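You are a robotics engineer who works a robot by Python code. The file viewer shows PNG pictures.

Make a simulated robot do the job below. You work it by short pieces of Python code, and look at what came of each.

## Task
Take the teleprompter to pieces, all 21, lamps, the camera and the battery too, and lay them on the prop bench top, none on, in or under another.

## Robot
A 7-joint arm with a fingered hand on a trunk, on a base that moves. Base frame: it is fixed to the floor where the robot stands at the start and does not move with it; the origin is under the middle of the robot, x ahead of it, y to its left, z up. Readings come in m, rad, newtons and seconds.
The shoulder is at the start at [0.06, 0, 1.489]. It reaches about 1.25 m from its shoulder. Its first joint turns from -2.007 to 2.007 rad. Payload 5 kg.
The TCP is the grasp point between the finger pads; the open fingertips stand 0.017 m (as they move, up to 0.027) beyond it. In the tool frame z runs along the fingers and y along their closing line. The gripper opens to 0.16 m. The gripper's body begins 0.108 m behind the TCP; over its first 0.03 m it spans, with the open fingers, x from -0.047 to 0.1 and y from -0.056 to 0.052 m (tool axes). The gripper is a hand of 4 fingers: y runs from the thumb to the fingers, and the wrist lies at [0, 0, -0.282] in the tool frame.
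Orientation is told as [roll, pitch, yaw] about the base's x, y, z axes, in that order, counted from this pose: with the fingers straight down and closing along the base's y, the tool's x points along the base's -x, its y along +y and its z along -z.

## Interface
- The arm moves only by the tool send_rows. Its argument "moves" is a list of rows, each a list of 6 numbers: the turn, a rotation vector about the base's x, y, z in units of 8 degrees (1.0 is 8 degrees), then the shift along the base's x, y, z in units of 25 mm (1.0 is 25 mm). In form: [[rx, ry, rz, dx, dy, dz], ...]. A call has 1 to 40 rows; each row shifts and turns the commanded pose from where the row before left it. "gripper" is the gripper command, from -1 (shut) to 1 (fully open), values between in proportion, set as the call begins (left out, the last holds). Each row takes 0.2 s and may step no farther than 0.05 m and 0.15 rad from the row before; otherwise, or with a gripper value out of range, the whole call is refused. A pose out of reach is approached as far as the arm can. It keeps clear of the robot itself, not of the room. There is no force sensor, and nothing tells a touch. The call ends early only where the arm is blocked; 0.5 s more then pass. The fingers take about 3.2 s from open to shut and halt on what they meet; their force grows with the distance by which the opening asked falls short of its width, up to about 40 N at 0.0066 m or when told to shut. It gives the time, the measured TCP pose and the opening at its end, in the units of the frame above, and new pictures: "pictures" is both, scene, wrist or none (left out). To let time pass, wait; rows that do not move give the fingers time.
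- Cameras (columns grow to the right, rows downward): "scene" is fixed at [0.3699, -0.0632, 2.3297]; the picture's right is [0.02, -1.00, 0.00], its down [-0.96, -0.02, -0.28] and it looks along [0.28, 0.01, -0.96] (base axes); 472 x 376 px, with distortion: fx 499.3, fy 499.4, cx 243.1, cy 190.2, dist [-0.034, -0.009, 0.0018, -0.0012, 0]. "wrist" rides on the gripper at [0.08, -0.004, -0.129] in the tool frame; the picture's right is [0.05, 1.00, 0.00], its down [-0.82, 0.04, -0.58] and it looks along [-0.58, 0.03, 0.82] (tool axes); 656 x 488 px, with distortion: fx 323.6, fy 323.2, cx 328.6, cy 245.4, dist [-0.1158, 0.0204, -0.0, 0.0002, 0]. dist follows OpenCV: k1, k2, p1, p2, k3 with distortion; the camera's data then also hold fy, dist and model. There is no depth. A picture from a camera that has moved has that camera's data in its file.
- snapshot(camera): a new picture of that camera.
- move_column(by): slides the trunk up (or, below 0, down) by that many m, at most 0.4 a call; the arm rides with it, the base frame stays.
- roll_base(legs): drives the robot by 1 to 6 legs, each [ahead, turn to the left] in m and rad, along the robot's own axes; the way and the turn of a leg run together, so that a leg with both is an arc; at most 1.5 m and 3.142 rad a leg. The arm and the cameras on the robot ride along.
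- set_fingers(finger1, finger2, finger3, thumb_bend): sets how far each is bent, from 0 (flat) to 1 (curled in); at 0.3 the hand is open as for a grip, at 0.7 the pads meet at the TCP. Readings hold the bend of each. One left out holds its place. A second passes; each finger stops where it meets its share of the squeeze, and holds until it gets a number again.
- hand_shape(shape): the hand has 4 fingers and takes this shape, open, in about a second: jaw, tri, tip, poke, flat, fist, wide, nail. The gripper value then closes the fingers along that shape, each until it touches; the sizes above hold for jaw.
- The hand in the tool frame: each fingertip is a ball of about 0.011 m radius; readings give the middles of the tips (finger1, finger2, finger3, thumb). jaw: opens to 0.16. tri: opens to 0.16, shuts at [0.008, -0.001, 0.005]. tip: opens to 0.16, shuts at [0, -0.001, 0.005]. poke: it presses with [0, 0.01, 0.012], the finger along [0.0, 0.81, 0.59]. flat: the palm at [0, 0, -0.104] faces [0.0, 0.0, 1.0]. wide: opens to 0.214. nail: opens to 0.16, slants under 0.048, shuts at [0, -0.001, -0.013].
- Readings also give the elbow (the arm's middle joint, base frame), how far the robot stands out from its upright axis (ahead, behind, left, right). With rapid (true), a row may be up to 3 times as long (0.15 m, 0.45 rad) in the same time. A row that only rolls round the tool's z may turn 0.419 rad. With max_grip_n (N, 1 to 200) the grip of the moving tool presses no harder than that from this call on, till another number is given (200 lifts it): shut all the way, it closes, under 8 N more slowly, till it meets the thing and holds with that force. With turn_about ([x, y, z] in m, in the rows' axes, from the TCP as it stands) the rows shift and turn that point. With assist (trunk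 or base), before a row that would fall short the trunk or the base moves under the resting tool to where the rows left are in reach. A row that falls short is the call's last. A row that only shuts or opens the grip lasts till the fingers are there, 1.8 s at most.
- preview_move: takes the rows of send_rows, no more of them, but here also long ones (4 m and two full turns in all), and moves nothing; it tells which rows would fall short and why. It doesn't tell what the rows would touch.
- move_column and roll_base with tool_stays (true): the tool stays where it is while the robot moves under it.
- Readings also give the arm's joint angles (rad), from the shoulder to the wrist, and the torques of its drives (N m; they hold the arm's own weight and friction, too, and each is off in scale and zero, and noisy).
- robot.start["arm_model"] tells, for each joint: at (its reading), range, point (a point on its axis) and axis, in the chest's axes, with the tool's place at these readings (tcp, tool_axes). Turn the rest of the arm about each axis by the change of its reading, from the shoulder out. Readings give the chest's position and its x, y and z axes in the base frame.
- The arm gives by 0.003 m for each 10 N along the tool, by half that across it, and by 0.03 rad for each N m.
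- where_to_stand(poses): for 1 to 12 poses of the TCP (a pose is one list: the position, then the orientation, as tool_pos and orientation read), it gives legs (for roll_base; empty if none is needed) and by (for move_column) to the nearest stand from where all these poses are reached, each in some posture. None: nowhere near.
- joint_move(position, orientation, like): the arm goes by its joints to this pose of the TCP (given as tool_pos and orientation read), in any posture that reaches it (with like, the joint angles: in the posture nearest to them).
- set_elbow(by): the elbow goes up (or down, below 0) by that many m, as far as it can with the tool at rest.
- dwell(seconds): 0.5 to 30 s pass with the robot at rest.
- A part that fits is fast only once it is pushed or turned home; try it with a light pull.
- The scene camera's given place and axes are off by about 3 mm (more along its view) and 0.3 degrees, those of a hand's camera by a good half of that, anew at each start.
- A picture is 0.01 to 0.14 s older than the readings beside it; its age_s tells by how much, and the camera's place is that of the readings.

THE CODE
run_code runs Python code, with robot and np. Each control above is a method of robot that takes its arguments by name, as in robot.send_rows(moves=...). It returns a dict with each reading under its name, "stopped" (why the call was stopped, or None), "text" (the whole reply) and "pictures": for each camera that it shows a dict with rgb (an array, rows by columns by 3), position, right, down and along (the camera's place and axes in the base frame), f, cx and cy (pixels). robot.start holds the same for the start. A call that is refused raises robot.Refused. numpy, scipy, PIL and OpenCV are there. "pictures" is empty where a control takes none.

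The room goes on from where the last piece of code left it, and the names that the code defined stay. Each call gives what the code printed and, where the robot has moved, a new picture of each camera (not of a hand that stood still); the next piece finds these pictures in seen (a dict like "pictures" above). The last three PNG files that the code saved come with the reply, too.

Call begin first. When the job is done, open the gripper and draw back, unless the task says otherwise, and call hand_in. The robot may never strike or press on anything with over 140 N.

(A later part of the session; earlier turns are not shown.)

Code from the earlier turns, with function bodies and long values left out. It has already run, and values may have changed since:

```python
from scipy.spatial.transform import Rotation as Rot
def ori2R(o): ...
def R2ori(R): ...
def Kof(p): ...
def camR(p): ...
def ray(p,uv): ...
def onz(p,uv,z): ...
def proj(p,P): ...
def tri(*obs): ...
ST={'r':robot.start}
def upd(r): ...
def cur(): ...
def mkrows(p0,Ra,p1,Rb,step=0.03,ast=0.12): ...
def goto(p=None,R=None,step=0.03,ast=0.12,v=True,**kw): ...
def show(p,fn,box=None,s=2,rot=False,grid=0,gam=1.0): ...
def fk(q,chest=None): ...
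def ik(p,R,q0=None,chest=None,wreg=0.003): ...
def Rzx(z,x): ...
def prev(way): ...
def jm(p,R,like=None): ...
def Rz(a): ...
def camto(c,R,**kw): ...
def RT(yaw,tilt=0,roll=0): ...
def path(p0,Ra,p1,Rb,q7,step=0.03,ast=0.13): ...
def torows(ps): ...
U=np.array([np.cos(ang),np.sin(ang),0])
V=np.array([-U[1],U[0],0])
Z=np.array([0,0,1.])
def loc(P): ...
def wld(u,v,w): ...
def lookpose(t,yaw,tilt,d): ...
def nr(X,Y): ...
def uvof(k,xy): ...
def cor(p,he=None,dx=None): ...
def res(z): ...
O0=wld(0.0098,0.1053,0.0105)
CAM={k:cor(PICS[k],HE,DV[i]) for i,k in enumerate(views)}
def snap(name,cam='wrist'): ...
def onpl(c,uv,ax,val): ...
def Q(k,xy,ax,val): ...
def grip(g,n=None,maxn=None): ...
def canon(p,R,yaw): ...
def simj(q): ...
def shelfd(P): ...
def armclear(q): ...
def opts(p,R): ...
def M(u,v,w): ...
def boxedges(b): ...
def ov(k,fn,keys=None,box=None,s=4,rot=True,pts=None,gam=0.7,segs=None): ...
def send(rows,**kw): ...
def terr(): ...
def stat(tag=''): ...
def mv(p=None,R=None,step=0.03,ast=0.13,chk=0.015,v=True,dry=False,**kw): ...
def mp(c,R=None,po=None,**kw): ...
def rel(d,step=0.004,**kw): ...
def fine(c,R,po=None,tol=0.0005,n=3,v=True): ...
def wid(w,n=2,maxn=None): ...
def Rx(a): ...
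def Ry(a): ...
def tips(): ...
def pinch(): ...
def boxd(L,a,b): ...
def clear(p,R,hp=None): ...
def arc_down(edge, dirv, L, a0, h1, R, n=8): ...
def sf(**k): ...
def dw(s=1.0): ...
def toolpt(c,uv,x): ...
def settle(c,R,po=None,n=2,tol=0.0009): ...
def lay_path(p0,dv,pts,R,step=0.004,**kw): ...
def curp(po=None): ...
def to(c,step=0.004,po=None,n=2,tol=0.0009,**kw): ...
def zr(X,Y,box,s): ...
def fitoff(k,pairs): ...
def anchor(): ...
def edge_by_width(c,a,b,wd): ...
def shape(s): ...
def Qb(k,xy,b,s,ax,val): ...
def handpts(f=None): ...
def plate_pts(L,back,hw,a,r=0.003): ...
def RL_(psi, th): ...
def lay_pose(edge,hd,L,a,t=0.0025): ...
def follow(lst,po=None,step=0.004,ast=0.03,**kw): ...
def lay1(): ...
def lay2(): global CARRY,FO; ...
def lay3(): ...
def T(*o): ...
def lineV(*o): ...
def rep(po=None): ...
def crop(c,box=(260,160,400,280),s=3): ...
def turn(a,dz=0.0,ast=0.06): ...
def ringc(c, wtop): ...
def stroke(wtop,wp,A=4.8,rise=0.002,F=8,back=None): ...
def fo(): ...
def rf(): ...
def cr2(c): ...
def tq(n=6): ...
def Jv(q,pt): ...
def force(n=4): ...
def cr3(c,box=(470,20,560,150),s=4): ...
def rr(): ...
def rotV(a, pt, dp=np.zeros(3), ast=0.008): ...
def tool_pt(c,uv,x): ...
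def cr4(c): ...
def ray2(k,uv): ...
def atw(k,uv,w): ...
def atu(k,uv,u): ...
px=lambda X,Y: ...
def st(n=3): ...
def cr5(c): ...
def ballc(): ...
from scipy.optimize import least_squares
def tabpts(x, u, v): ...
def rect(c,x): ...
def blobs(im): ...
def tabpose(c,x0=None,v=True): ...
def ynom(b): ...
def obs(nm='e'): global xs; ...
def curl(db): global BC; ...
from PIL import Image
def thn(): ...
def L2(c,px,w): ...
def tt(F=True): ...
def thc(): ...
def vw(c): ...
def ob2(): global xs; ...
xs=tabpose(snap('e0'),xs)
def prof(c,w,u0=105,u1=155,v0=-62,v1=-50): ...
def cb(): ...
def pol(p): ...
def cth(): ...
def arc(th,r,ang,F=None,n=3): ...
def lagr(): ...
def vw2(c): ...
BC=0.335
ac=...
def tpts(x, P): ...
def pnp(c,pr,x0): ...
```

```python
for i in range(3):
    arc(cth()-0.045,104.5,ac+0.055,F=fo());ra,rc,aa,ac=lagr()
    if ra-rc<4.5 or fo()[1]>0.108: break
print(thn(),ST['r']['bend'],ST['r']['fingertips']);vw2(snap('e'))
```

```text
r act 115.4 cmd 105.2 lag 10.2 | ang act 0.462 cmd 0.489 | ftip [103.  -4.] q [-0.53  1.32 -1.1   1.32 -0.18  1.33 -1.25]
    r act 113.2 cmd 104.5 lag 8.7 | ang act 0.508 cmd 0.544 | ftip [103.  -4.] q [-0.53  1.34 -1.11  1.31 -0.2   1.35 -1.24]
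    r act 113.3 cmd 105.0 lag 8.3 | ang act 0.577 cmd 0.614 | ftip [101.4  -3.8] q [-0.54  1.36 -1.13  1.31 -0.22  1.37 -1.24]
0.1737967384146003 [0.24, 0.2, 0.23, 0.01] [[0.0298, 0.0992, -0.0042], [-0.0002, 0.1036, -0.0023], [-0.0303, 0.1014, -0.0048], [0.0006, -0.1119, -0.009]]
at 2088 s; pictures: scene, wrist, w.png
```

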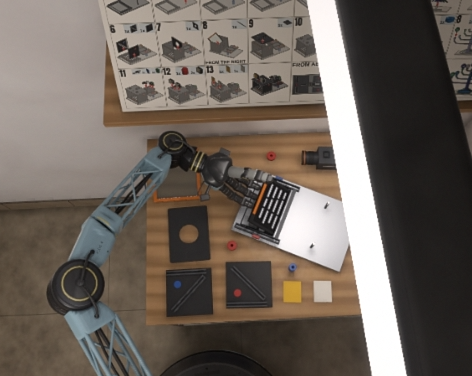

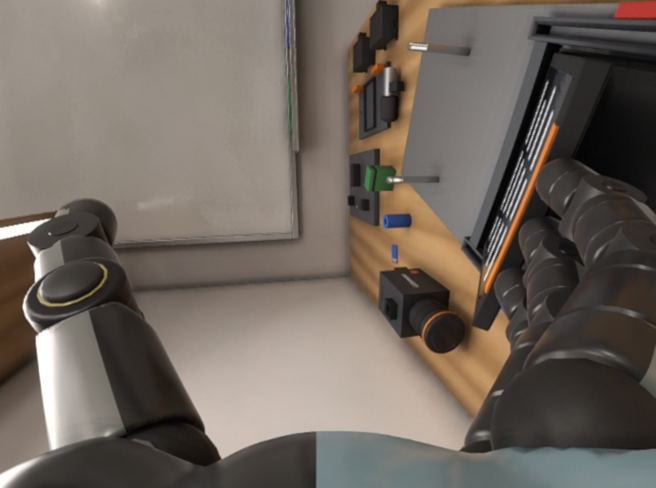

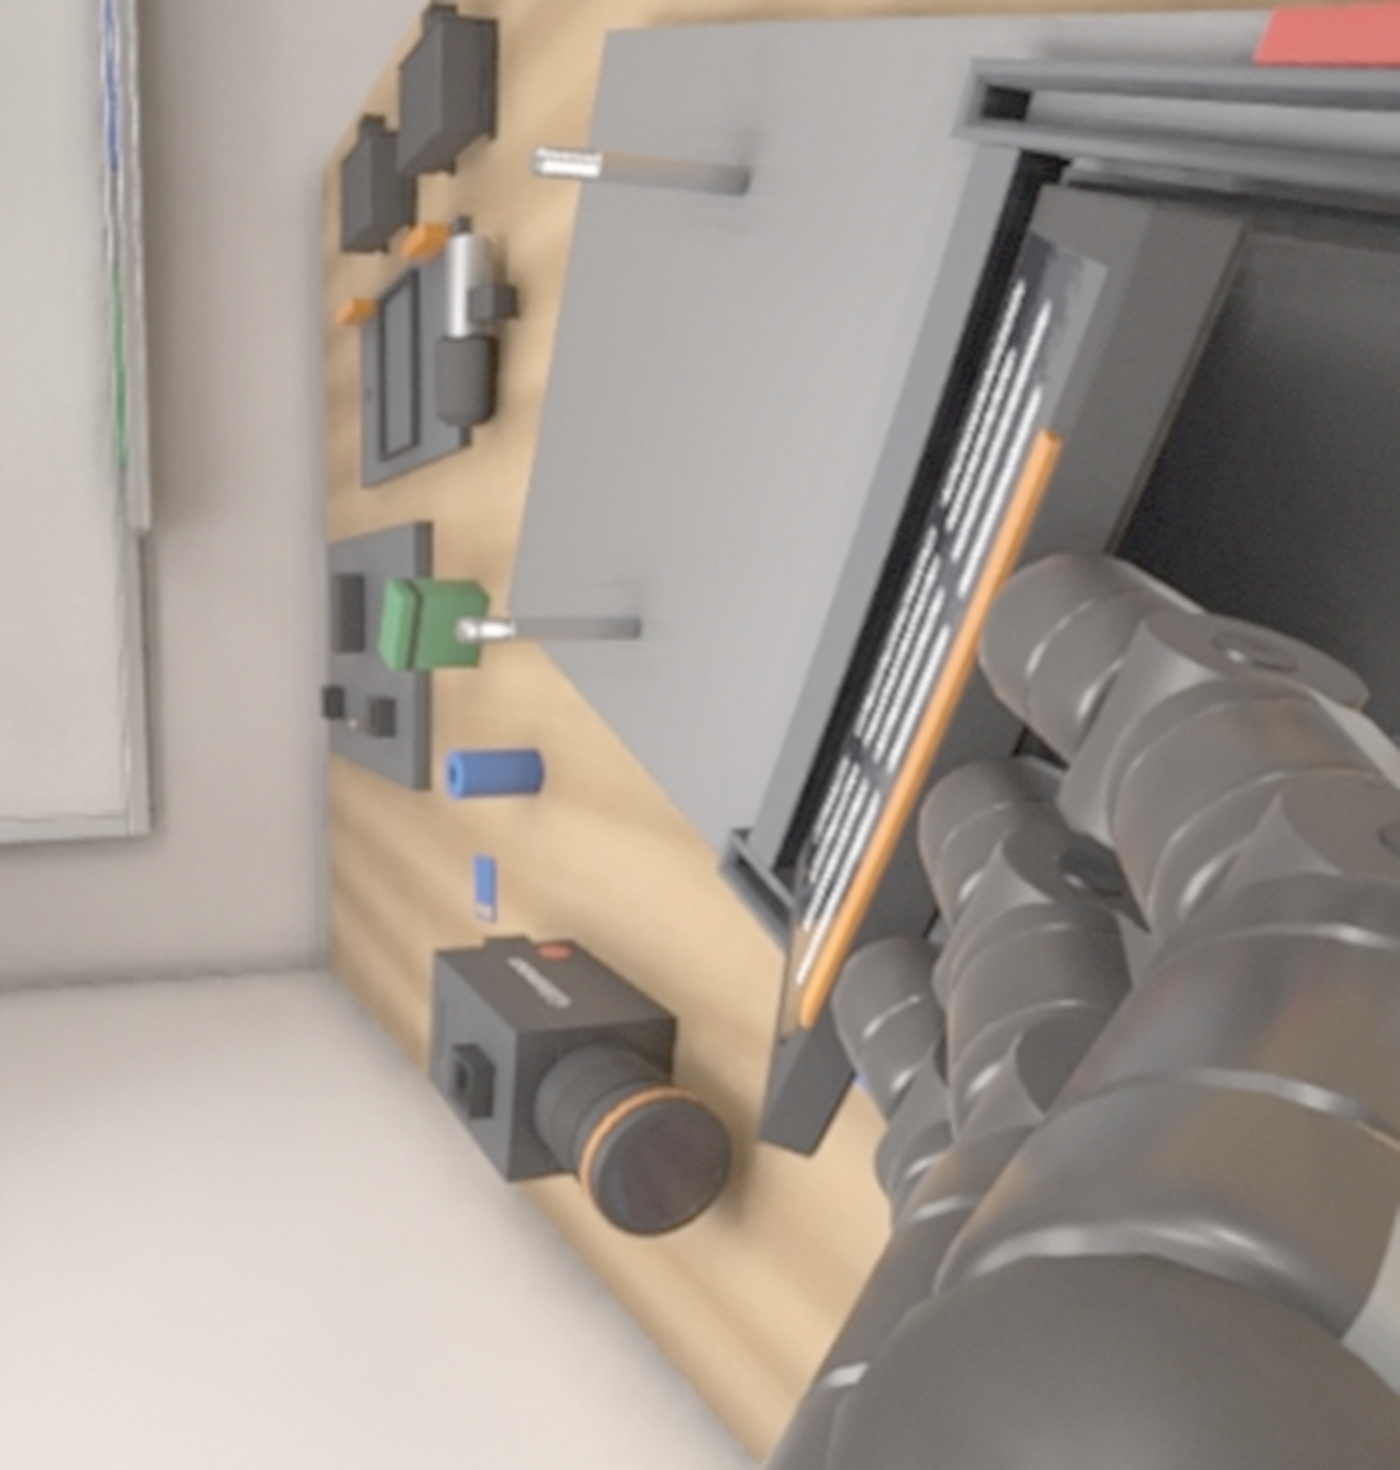

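```python
xt=pnp(CAM['e'],[((0,-78,0),(1155,203)),((0,-78,-11),(1247,222)),((0,78,0),(760,1141)),((0,78,-11),(810,1156)),((104,-78,0),(1045,185))],[50,0,82,0.6,0,0])
c=CAM['e'];Image.fromarray(np.clip((c['rgb'][130:330,476:616]/255.)**0.5*255,0,255).astype(np.uint8)).resize((1120,1600),Image.LANCZOS).save('w.png')
```

```text
rms 0.93 [53.  -0.1 83.8] [36.5  0.1  0.1]
balls in tablet frame [[-11.1, -29.8, -7.6], [-7.4, 0.2, -10.8], [-10.6, 30.3, -10.0], [-109.7, 0.3, 179.0]]
at 2088 s; pictures: w.png
```

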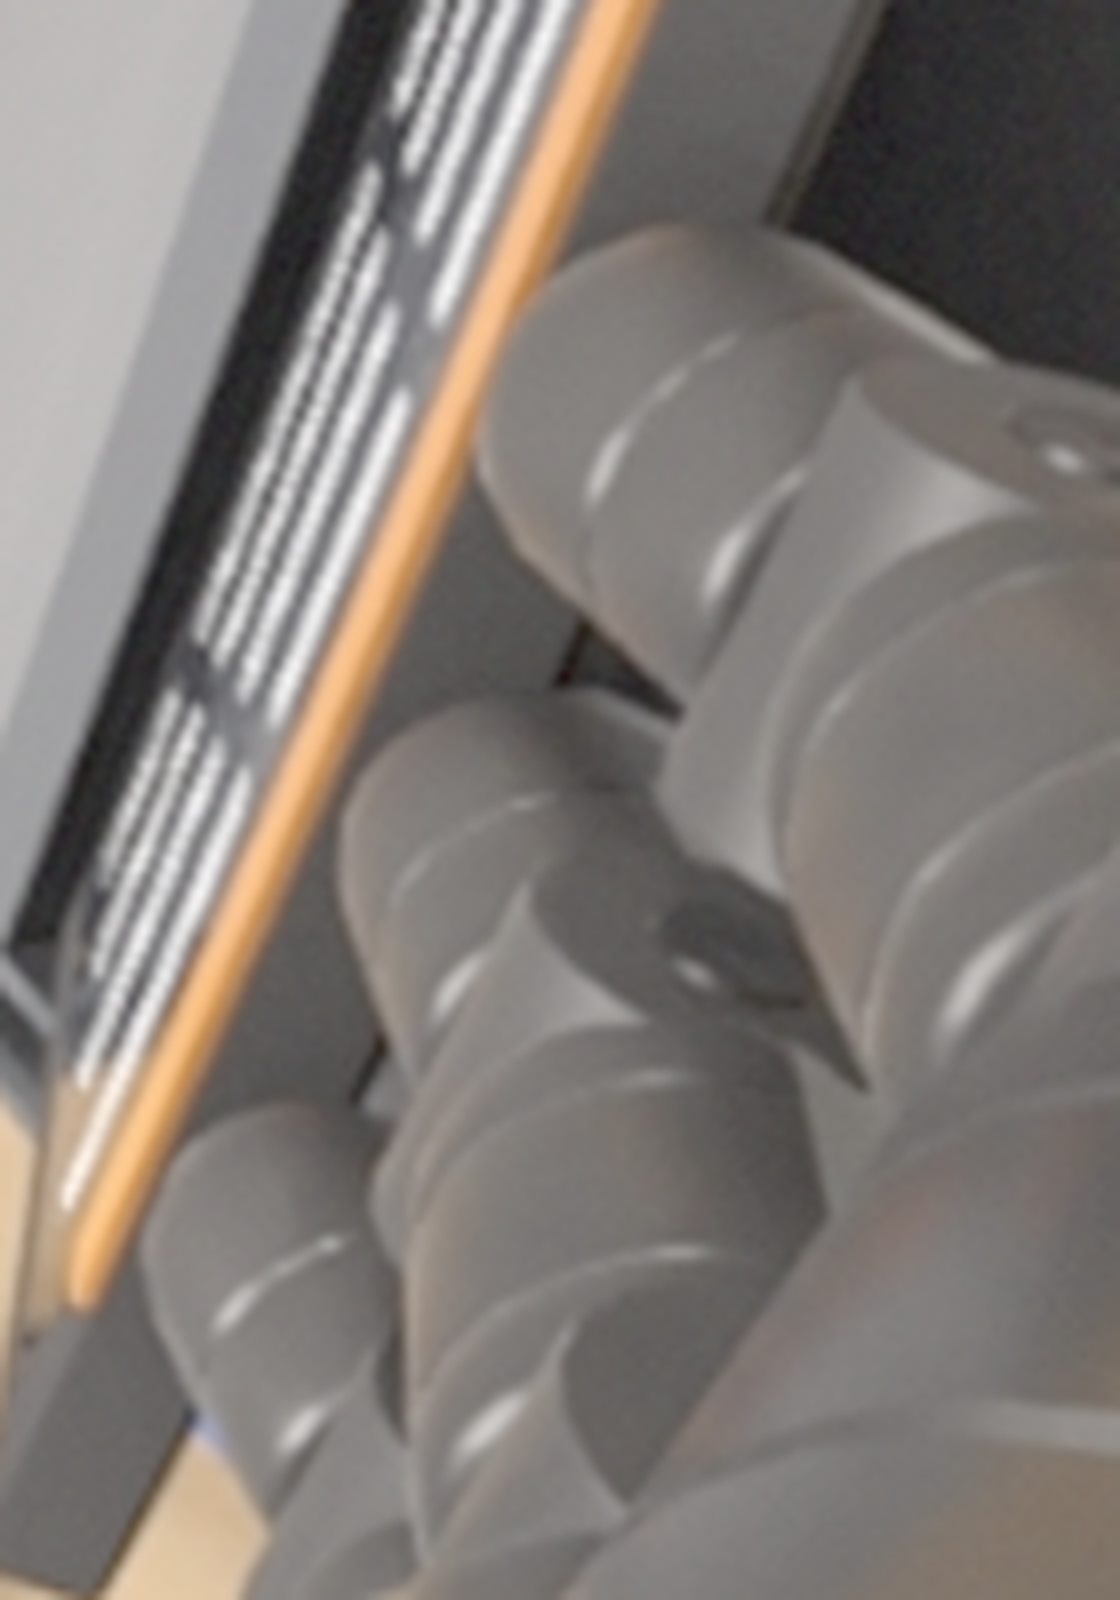

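```python
for i in range(3):
    arc(cth()-0.04,104.0,ac+0.055,F=fo());ra,rc,aa,ac=lagr()
    if ra-rc<4.5 or fo()[1]>0.108: break
print(thn(),ST['r']['bend'],ST['r']['fingertips']);vw2(snap('e'))
```

```text
r act 112.8 cmd 104.4 lag 8.4 | ang act 0.622 cmd 0.674 | ftip [100.7  -3.8] q [-0.52  1.35 -1.07  1.3  -0.3   1.4  -1.2 ]
    r act 114.7 cmd 104.9 lag 9.8 | ang act 0.712 cmd 0.749 | ftip [98.5 -3.2] q [-0.52  1.36 -1.08  1.29 -0.32  1.41 -1.2 ]
    r act 104.9 cmd 105.0 lag -0.1 | ang act 0.821 cmd 0.813 | ftip [97.2 -3.3] q [-0.52  1.4  -1.1   1.29 -0.35  1.43 -1.19]
0.01779582998209383 [0.32, 0.2, 0.24, 0.01] [[0.0295, 0.0873, -0.0033], [0.0002, 0.1051, -0.0019], [-0.0303, 0.0991, -0.0046], [0.0006, -0.1119, -0.009]]
at 2092 s; pictures: scene, wrist, w.png
```

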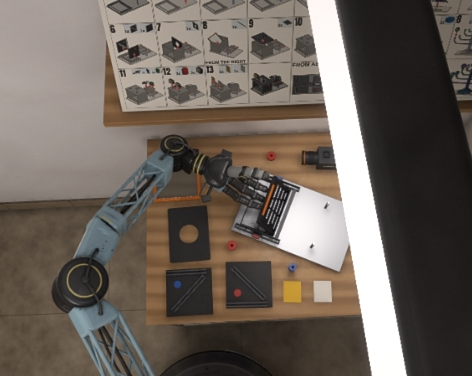

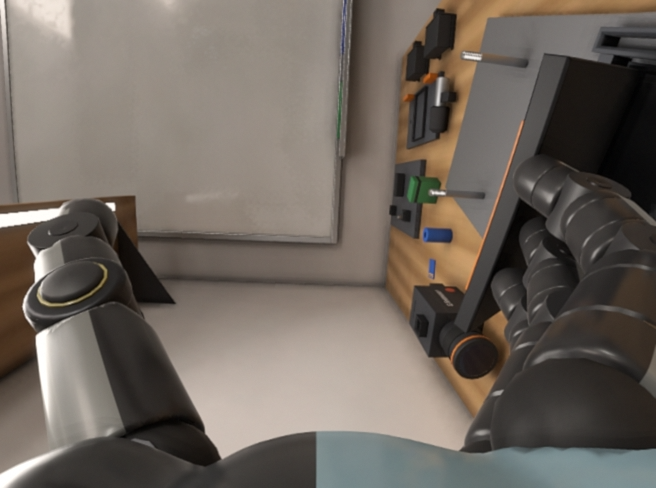

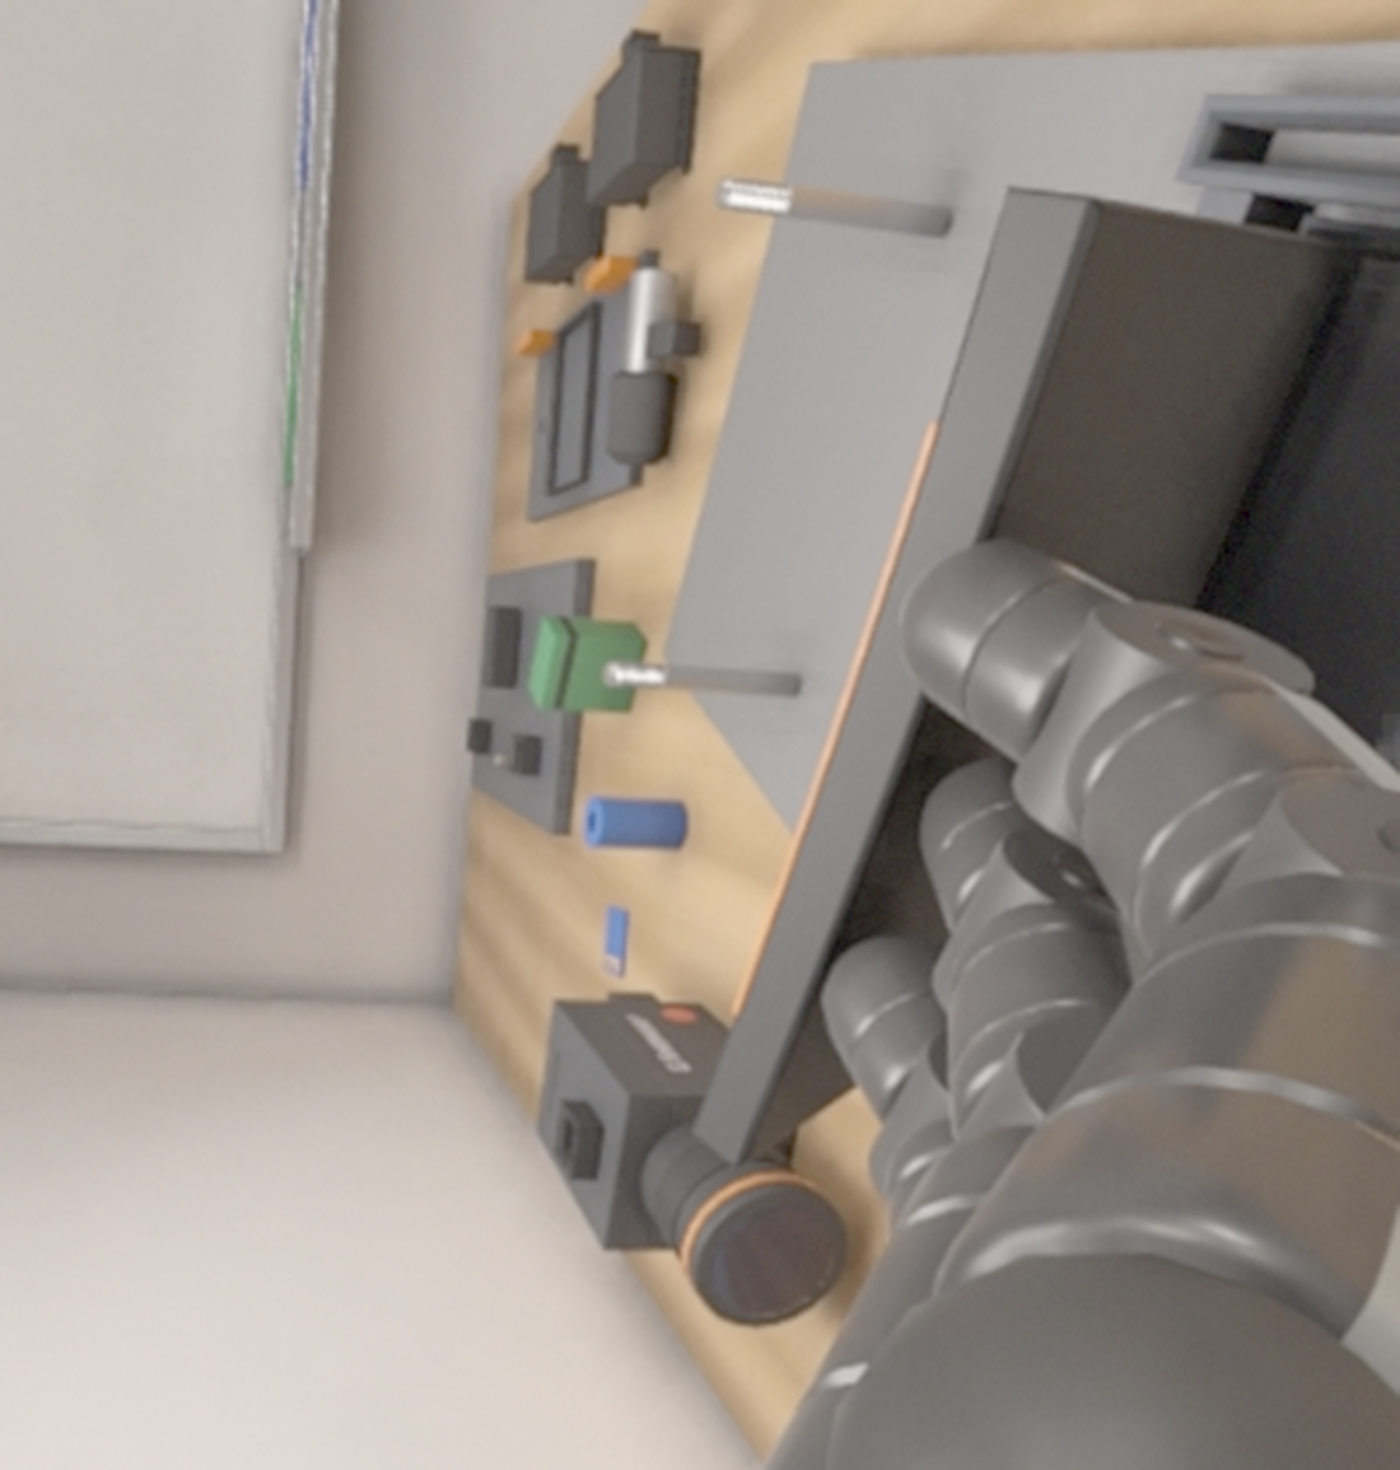

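```python
xt=pnp(CAM['e'],[((0,-78,0),(1011,188)),((0,-78,-11),(1100,199)),((0,78,0),(693,1134)),((0,78,-11),(742,1163)),((104,-78,-11),(1362,252))],[70,0,105,0.95,0,0])
Fq=fo()
arc(cth()+0.01,98,0.81,F=Fq,n=3);lagr();print(ST['r']['bend'],ST['r']['fingertips'])
arc(cth()+0.01,92,0.80,F=Fq,n=3);lagr();print(ST['r']['bend'],ST['r']['fingertips'])
vw2(snap('e'))
```

```text
rms 0.67 [ 79.3  -0.6 106.5] [59.4 -0.7  2. ]
balls in tablet frame [[-9.0, -28.8, -14.6], [7.3, 0.6, -21.8], [1.2, 31.1, -19.9], [-181.1, -0.6, 85.9]]
    r act 100.8 cmd 99.3 lag 1.4 | ang act 0.815 cmd 0.821 | ftip [95.4 -3.4] q [-0.52  1.4  -1.1   1.3  -0.35  1.42 -1.18]
[0.34, 0.2, 0.24, 0.01] [[0.0295, 0.0821, -0.0038], [0.0002, 0.1051, -0.0019], [-0.0303, 0.0991, -0.0046], [0.0006, -0.1119, -0.009]]
    r act 93.4 cmd 93.3 lag 0.0 | ang act 0.821 cmd 0.812 | ftip [95.4 -3.4] q [-0.52  1.4  -1.09  1.3  -0.35  1.41 -1.17]
[0.35, 0.2, 0.24, 0.01] [[0.0295, 0.0821, -0.0038], [0.0002, 0.1051, -0.0019], [-0.0303, 0.0991, -0.0046], [0.0006, -0.1119, -0.009]]
at 2094 s; pictures: scene, wrist, w.png
```

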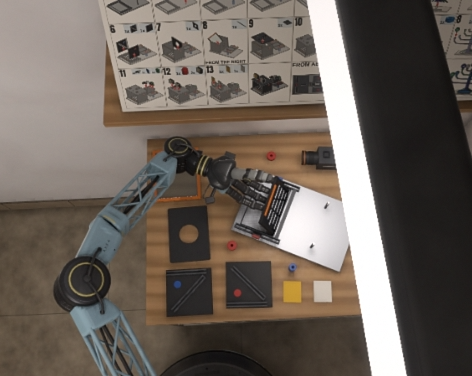

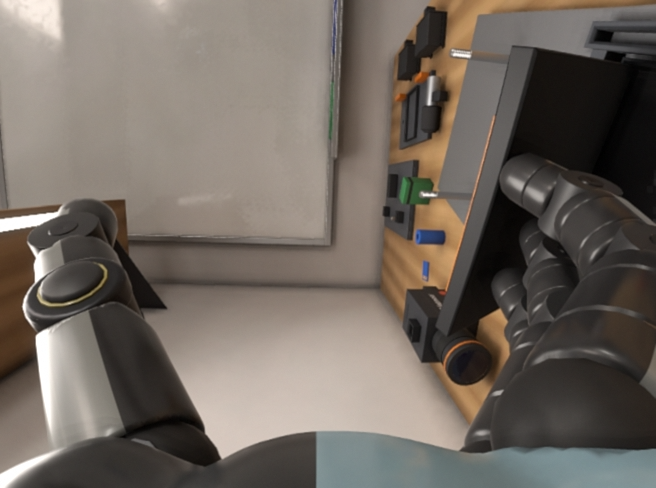

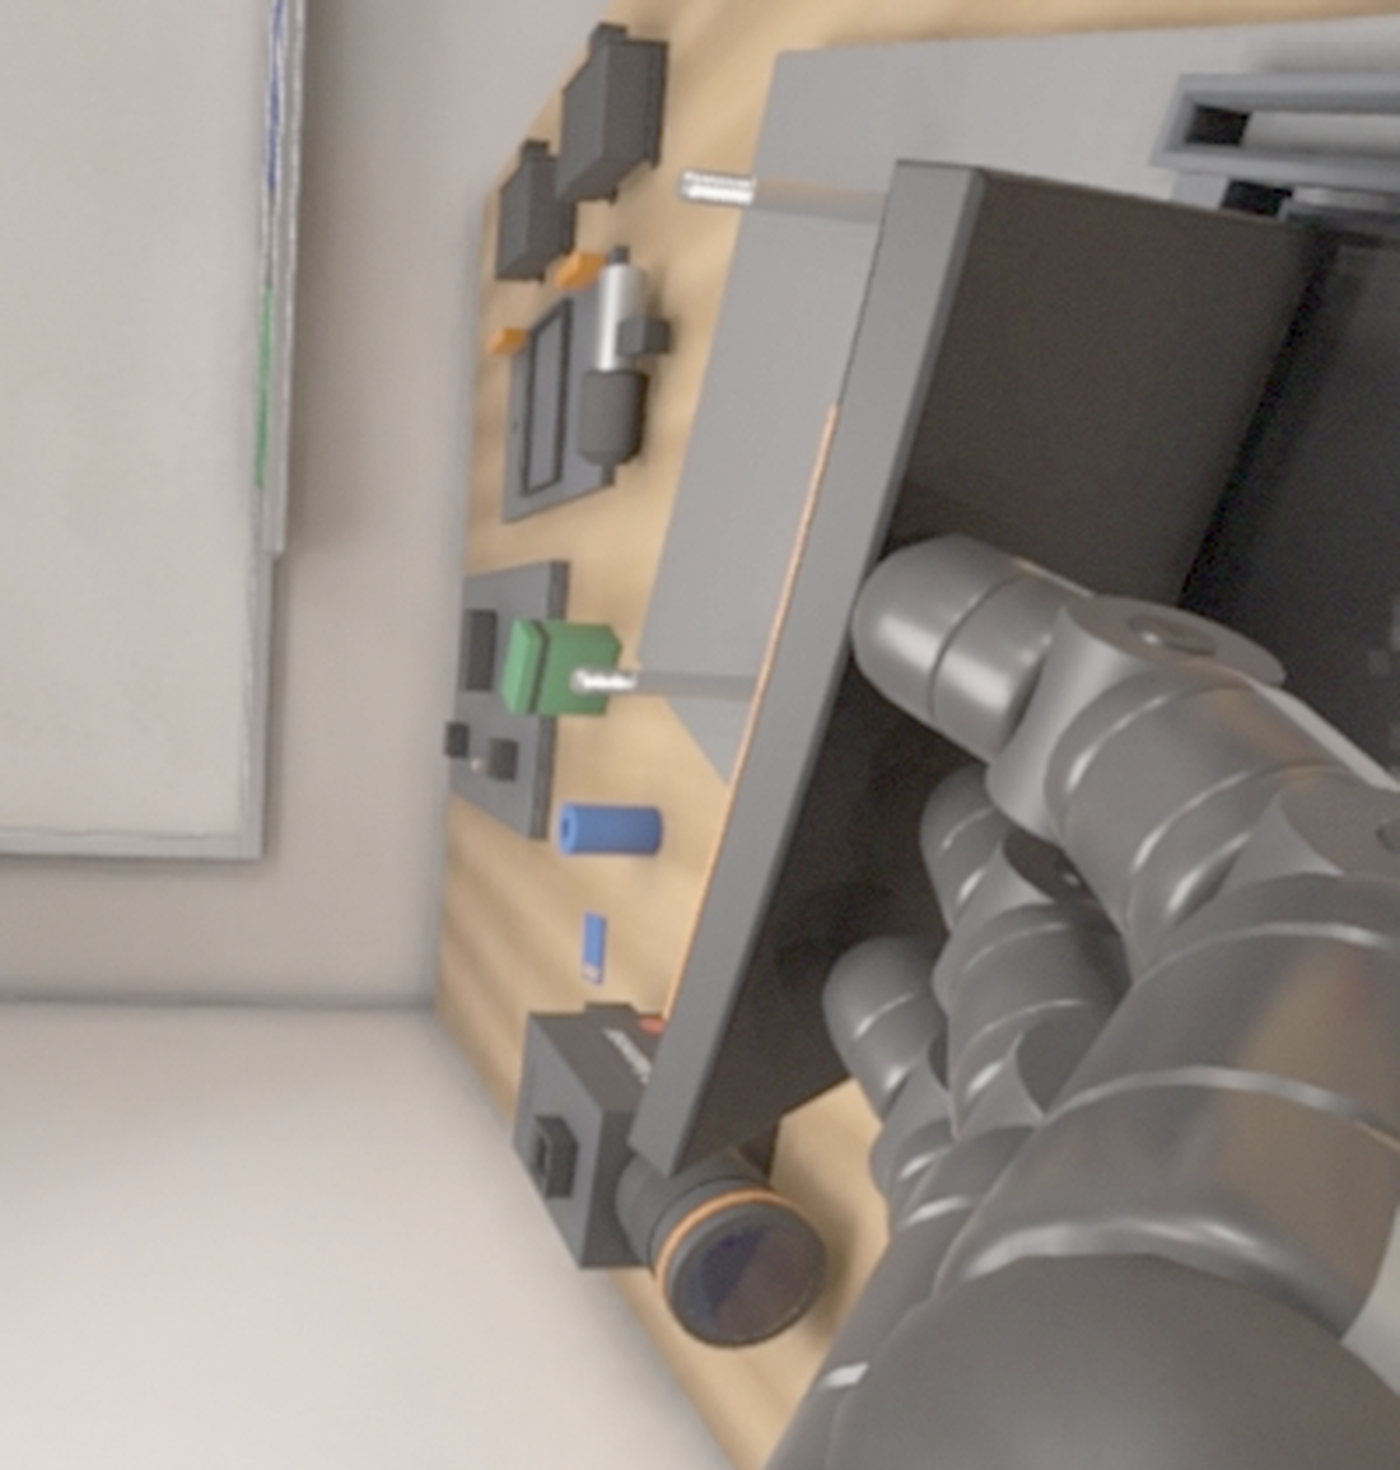

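```python
xt=pnp(CAM['e'],[((0,-78,0),(899,160)),((0,-78,-11),(984,170)),((0,78,0),(630,1141)),((0,78,-11),(671,1175)),((104,-78,-11),(1332,230))],xt)
arc(0.08,82,0.77,F=Fq,n=4);lagr()
arc(0.14,72,0.70,F=Fq,n=5);lagr();print(ST['r']['bend'],ST['r']['fingertips'])
vw2(snap('e'))
```

```text
rms 0.58 [ 88.2  -0.  112.2] [63.  -1.1  2.2]
balls in tablet frame [[1.2, -27.7, -21.3], [22.5, 1.8, -29.4], [16.1, 32.3, -27.6], [-171.2, -1.5, 68.7]]
    r act 81.2 cmd 83.2 lag -2.0 | ang act 0.780 cmd 0.785 | ftip [95.4 -3.4] q [-0.51  1.38 -1.08  1.33 -0.33  1.37 -1.17]
    r act 74.6 cmd 73.1 lag 1.5 | ang act 0.726 cmd 0.719 | ftip [95.4 -3.4] q [-0.5   1.36 -1.06  1.35 -0.3   1.33 -1.16]
[0.34, 0.2, 0.24, 0.01] [[0.0295, 0.0821, -0.0038], [0.0002, 0.1051, -0.0019], [-0.0303, 0.0991, -0.0046], [0.0006, -0.1119, -0.009]]
at 2097 s; pictures: scene, wrist, w.png
```

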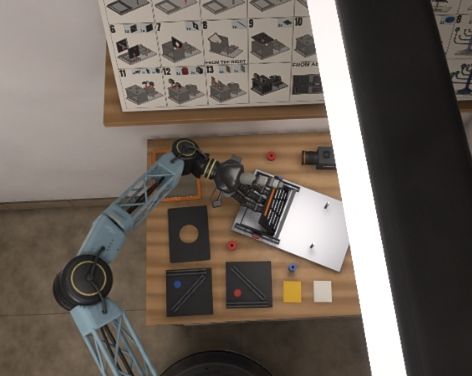

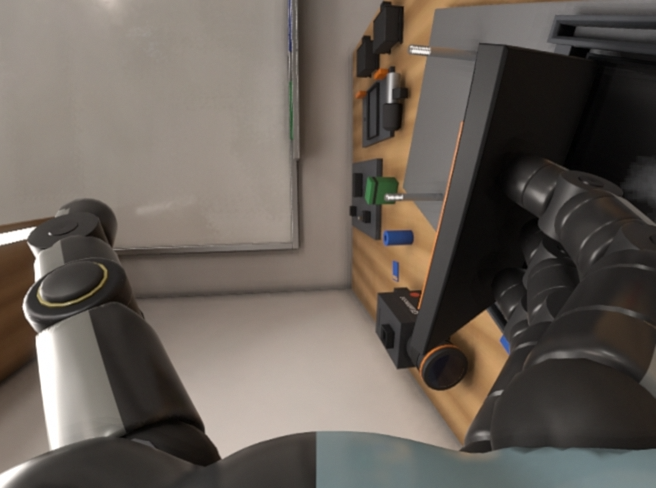

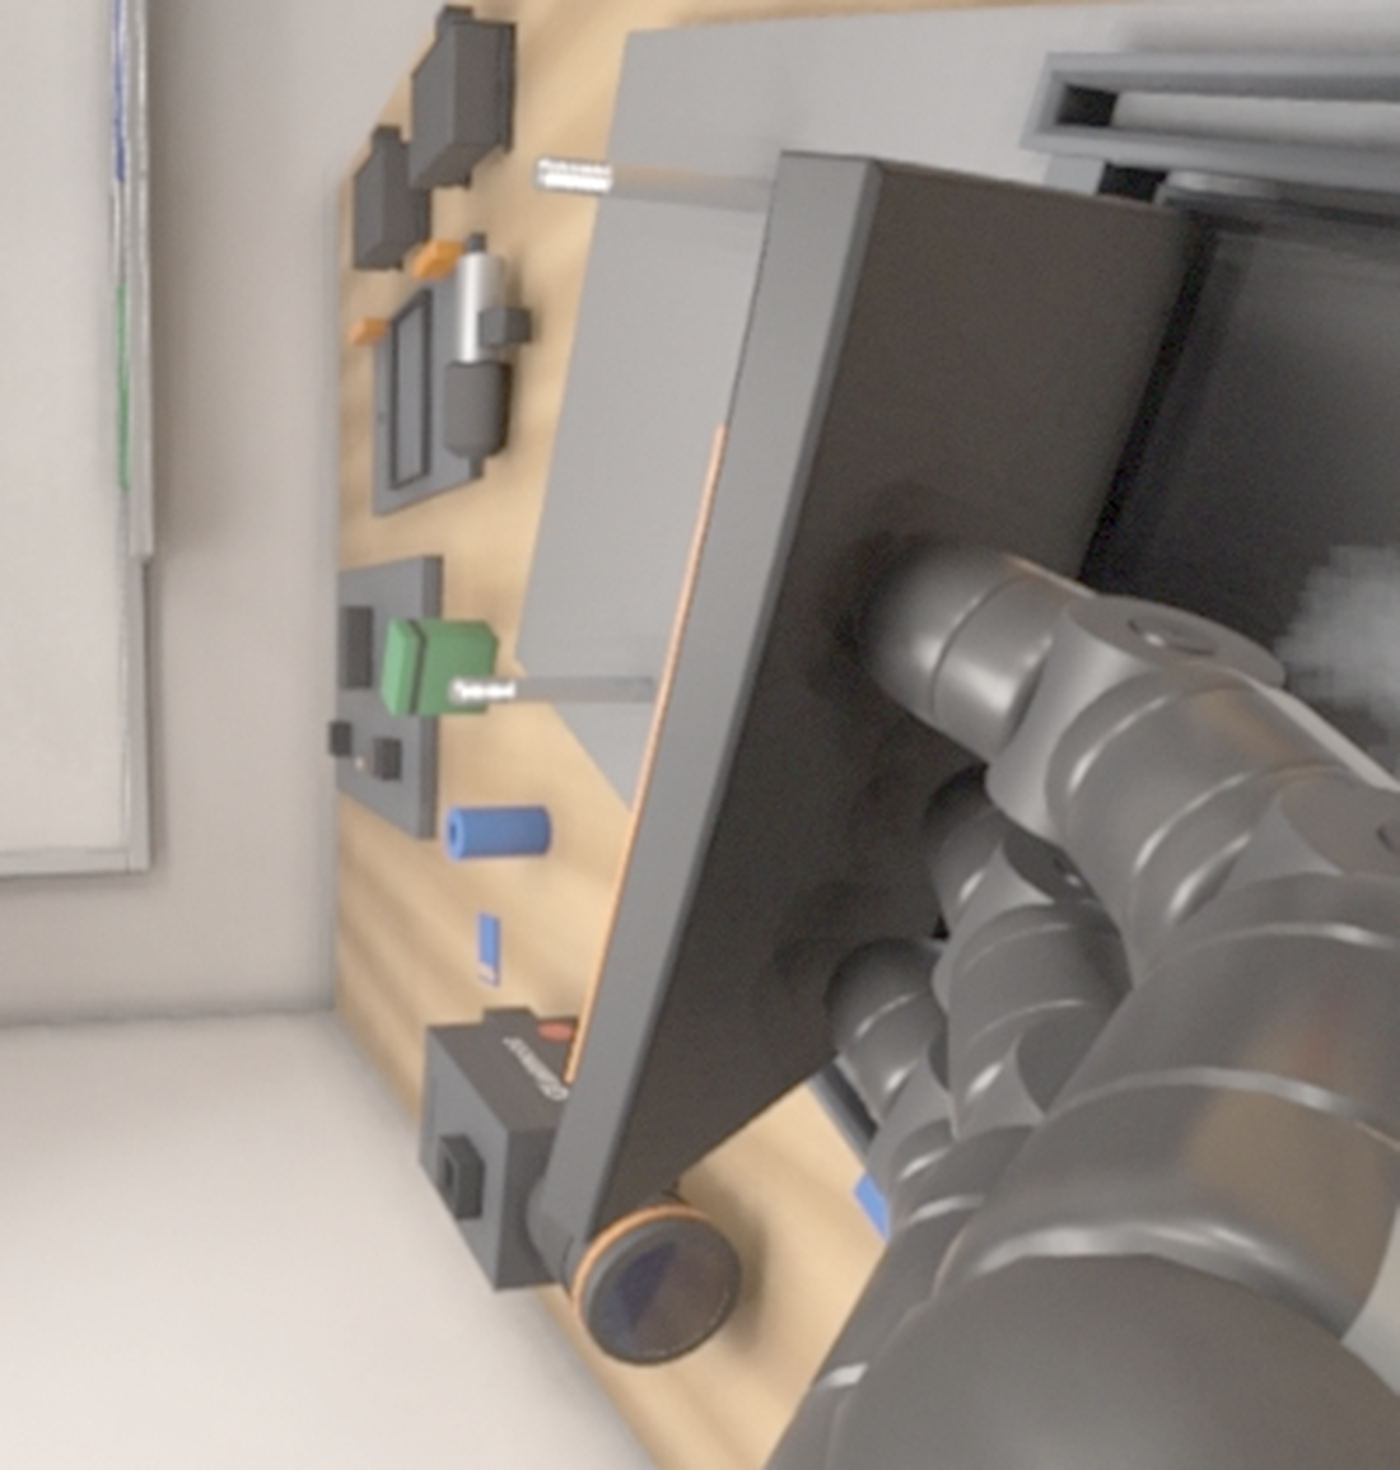

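```python
xt=pnp(CAM['e'],[((0,-78,0),(783,152)),((0,-78,-11),(880,158)),((0,78,-11),(585,1245)),((104,-78,-11),(1210,218))],xt)
arc(0.55,72,0.55,F=Fq,n=14);lagr();print(ST['r']['bend'],ST['r']['fingertips'])
sf(finger1=0.36,finger2=0.36,finger3=0.36);dw(1.0);lagr();print(ST['r']['bend'],ST['r']['fingertips'])
vw2(snap('e'))
```

```text
rms 0.52 [ 85.4  -0.5 111.8] [62.9 -1.   2.6]
balls in tablet frame [[23.0, -28.1, -19.0], [43.3, 1.4, -29.3], [37.1, 31.9, -26.6], [-138.0, -2.4, 90.1]]
    r act 71.9 cmd 72.0 lag -0.1 | ang act 0.561 cmd 0.570 | ftip [95.7 -3.3] q [-0.42  1.13 -0.96  1.47 -0.15  1.12 -1.25]
[0.34, 0.2, 0.24, 0.01] [[0.0304, 0.0829, -0.0033], [0.0002, 0.1051, -0.0019], [-0.0303, 0.0991, -0.0046], [0.0006, -0.1119, -0.009]]
sf {'finger1': 0.36, 'finger2': 0.36, 'finger3': 0.36} w 0.1717 [0.39, 0.35, 0.36, 0.31] [[0.0298, 0.0719, 0.0084], [-0.0003, 0.0809, 0.0056], [-0.0297, 0.079, 0.0064], [0.0002, -0.1109, -0.0078]]
    r act 64.5 cmd 65.0 lag -0.5 | ang act 0.850 cmd 0.852 | ftip [77.8  6.6] q [-0.42  1.13 -0.96  1.47 -0.16  1.12 -1.25]
[0.36, 0.36, 0.37, 0.28] [[0.0299, 0.0793, 0.0054], [0.0002, 0.0778, 0.0068], [-0.0304, 0.0764, 0.0077], [0.0004, -0.1123, -0.0076]]
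at 2102 s; pictures: scene, wrist, w.png
```

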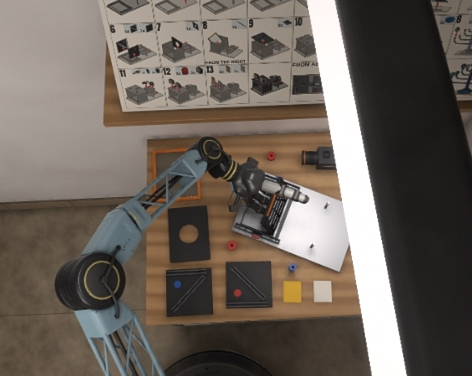

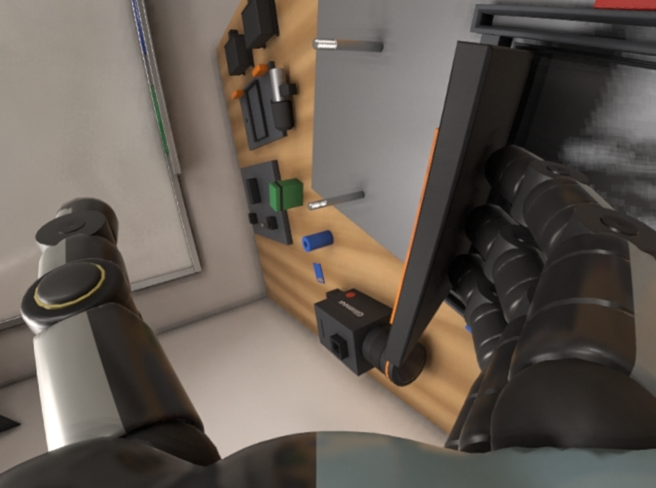

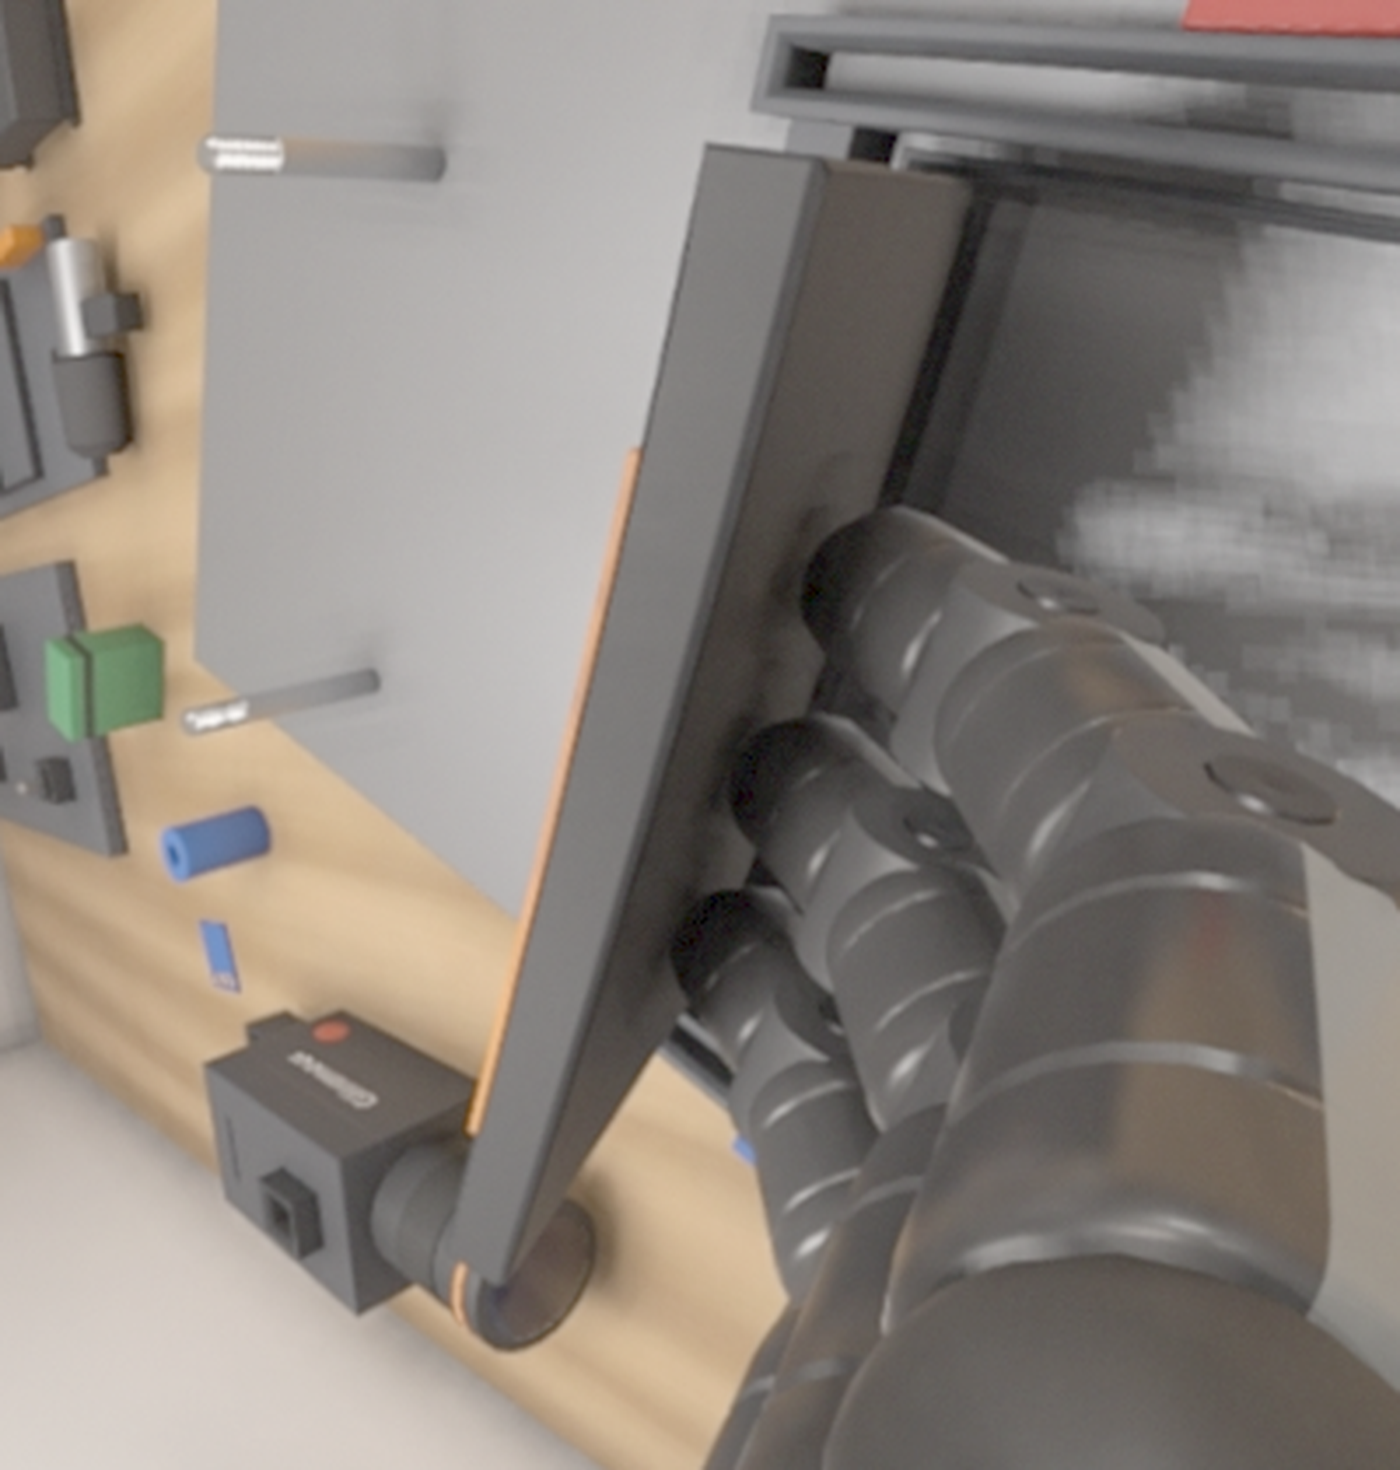

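```python
arc(0.85,72,0.44,F=fo(),n=12);lagr()
for b in (0.46,0.56,0.66):
    upd(robot.set_fingers(finger1=b,finger2=b,finger3=b));dw(1.0);print(ST['r']['bend']);lagr()
    if b<0.6: arc(0.85,73,0.44,F=fo(),n=7);lagr()
c=snap('e');Image.fromarray(np.clip((c['rgb']/255.)**0.55*255,0,255).astype(np.uint8)).resize((1640,1220),Image.LANCZOS).save('w.png');print(ST['r']['fingertips'])
```

```text
r act 72.7 cmd 73.3 lag -0.6 | ang act 0.448 cmd 0.437 | ftip [78.6  5.5] q [-0.32  1.   -0.84  1.52 -0.03  1.   -1.34]
[0.46, 0.46, 0.46, 0.3]
    r act 65.8 cmd 66.0 lag -0.2 | ang act 0.719 cmd 0.706 | ftip [58.6  7.3] q [-0.32  1.   -0.84  1.52 -0.03  1.   -1.34]
    r act 73.0 cmd 73.1 lag -0.1 | ang act 0.454 cmd 0.445 | ftip [58.3  7. ] q [-0.33  1.02 -0.83  1.51 -0.02  1.01 -1.31]
[0.56, 0.56, 0.56, 0.3]
    r act 68.0 cmd 67.9 lag 0.2 | ang act 0.721 cmd 0.710 | ftip [39.  7.] q [-0.33  1.02 -0.83  1.51 -0.02  1.01 -1.31]
    r act 71.0 cmd 72.1 lag -1.1 | ang act 0.462 cmd 0.471 | ftip [36.6  7. ] q [-0.34  1.04 -0.82  1.5  -0.01  1.02 -1.3 ]
[0.66, 0.65, 0.65, 0.24]
    r act 67.7 cmd 68.7 lag -1.1 | ang act 0.711 cmd 0.712 | ftip [19.3  5.9] q [-0.34  1.04 -0.82  1.5  -0.01  1.02 -1.3 ]
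[[0.0302, 0.0173, 0.005], [-0.0001, 0.0201, 0.0059], [-0.0302, 0.0206, 0.0069], [0.0001, -0.1154, -0.01]]
at 2116 s; pictures: scene, wrist, w.png
```

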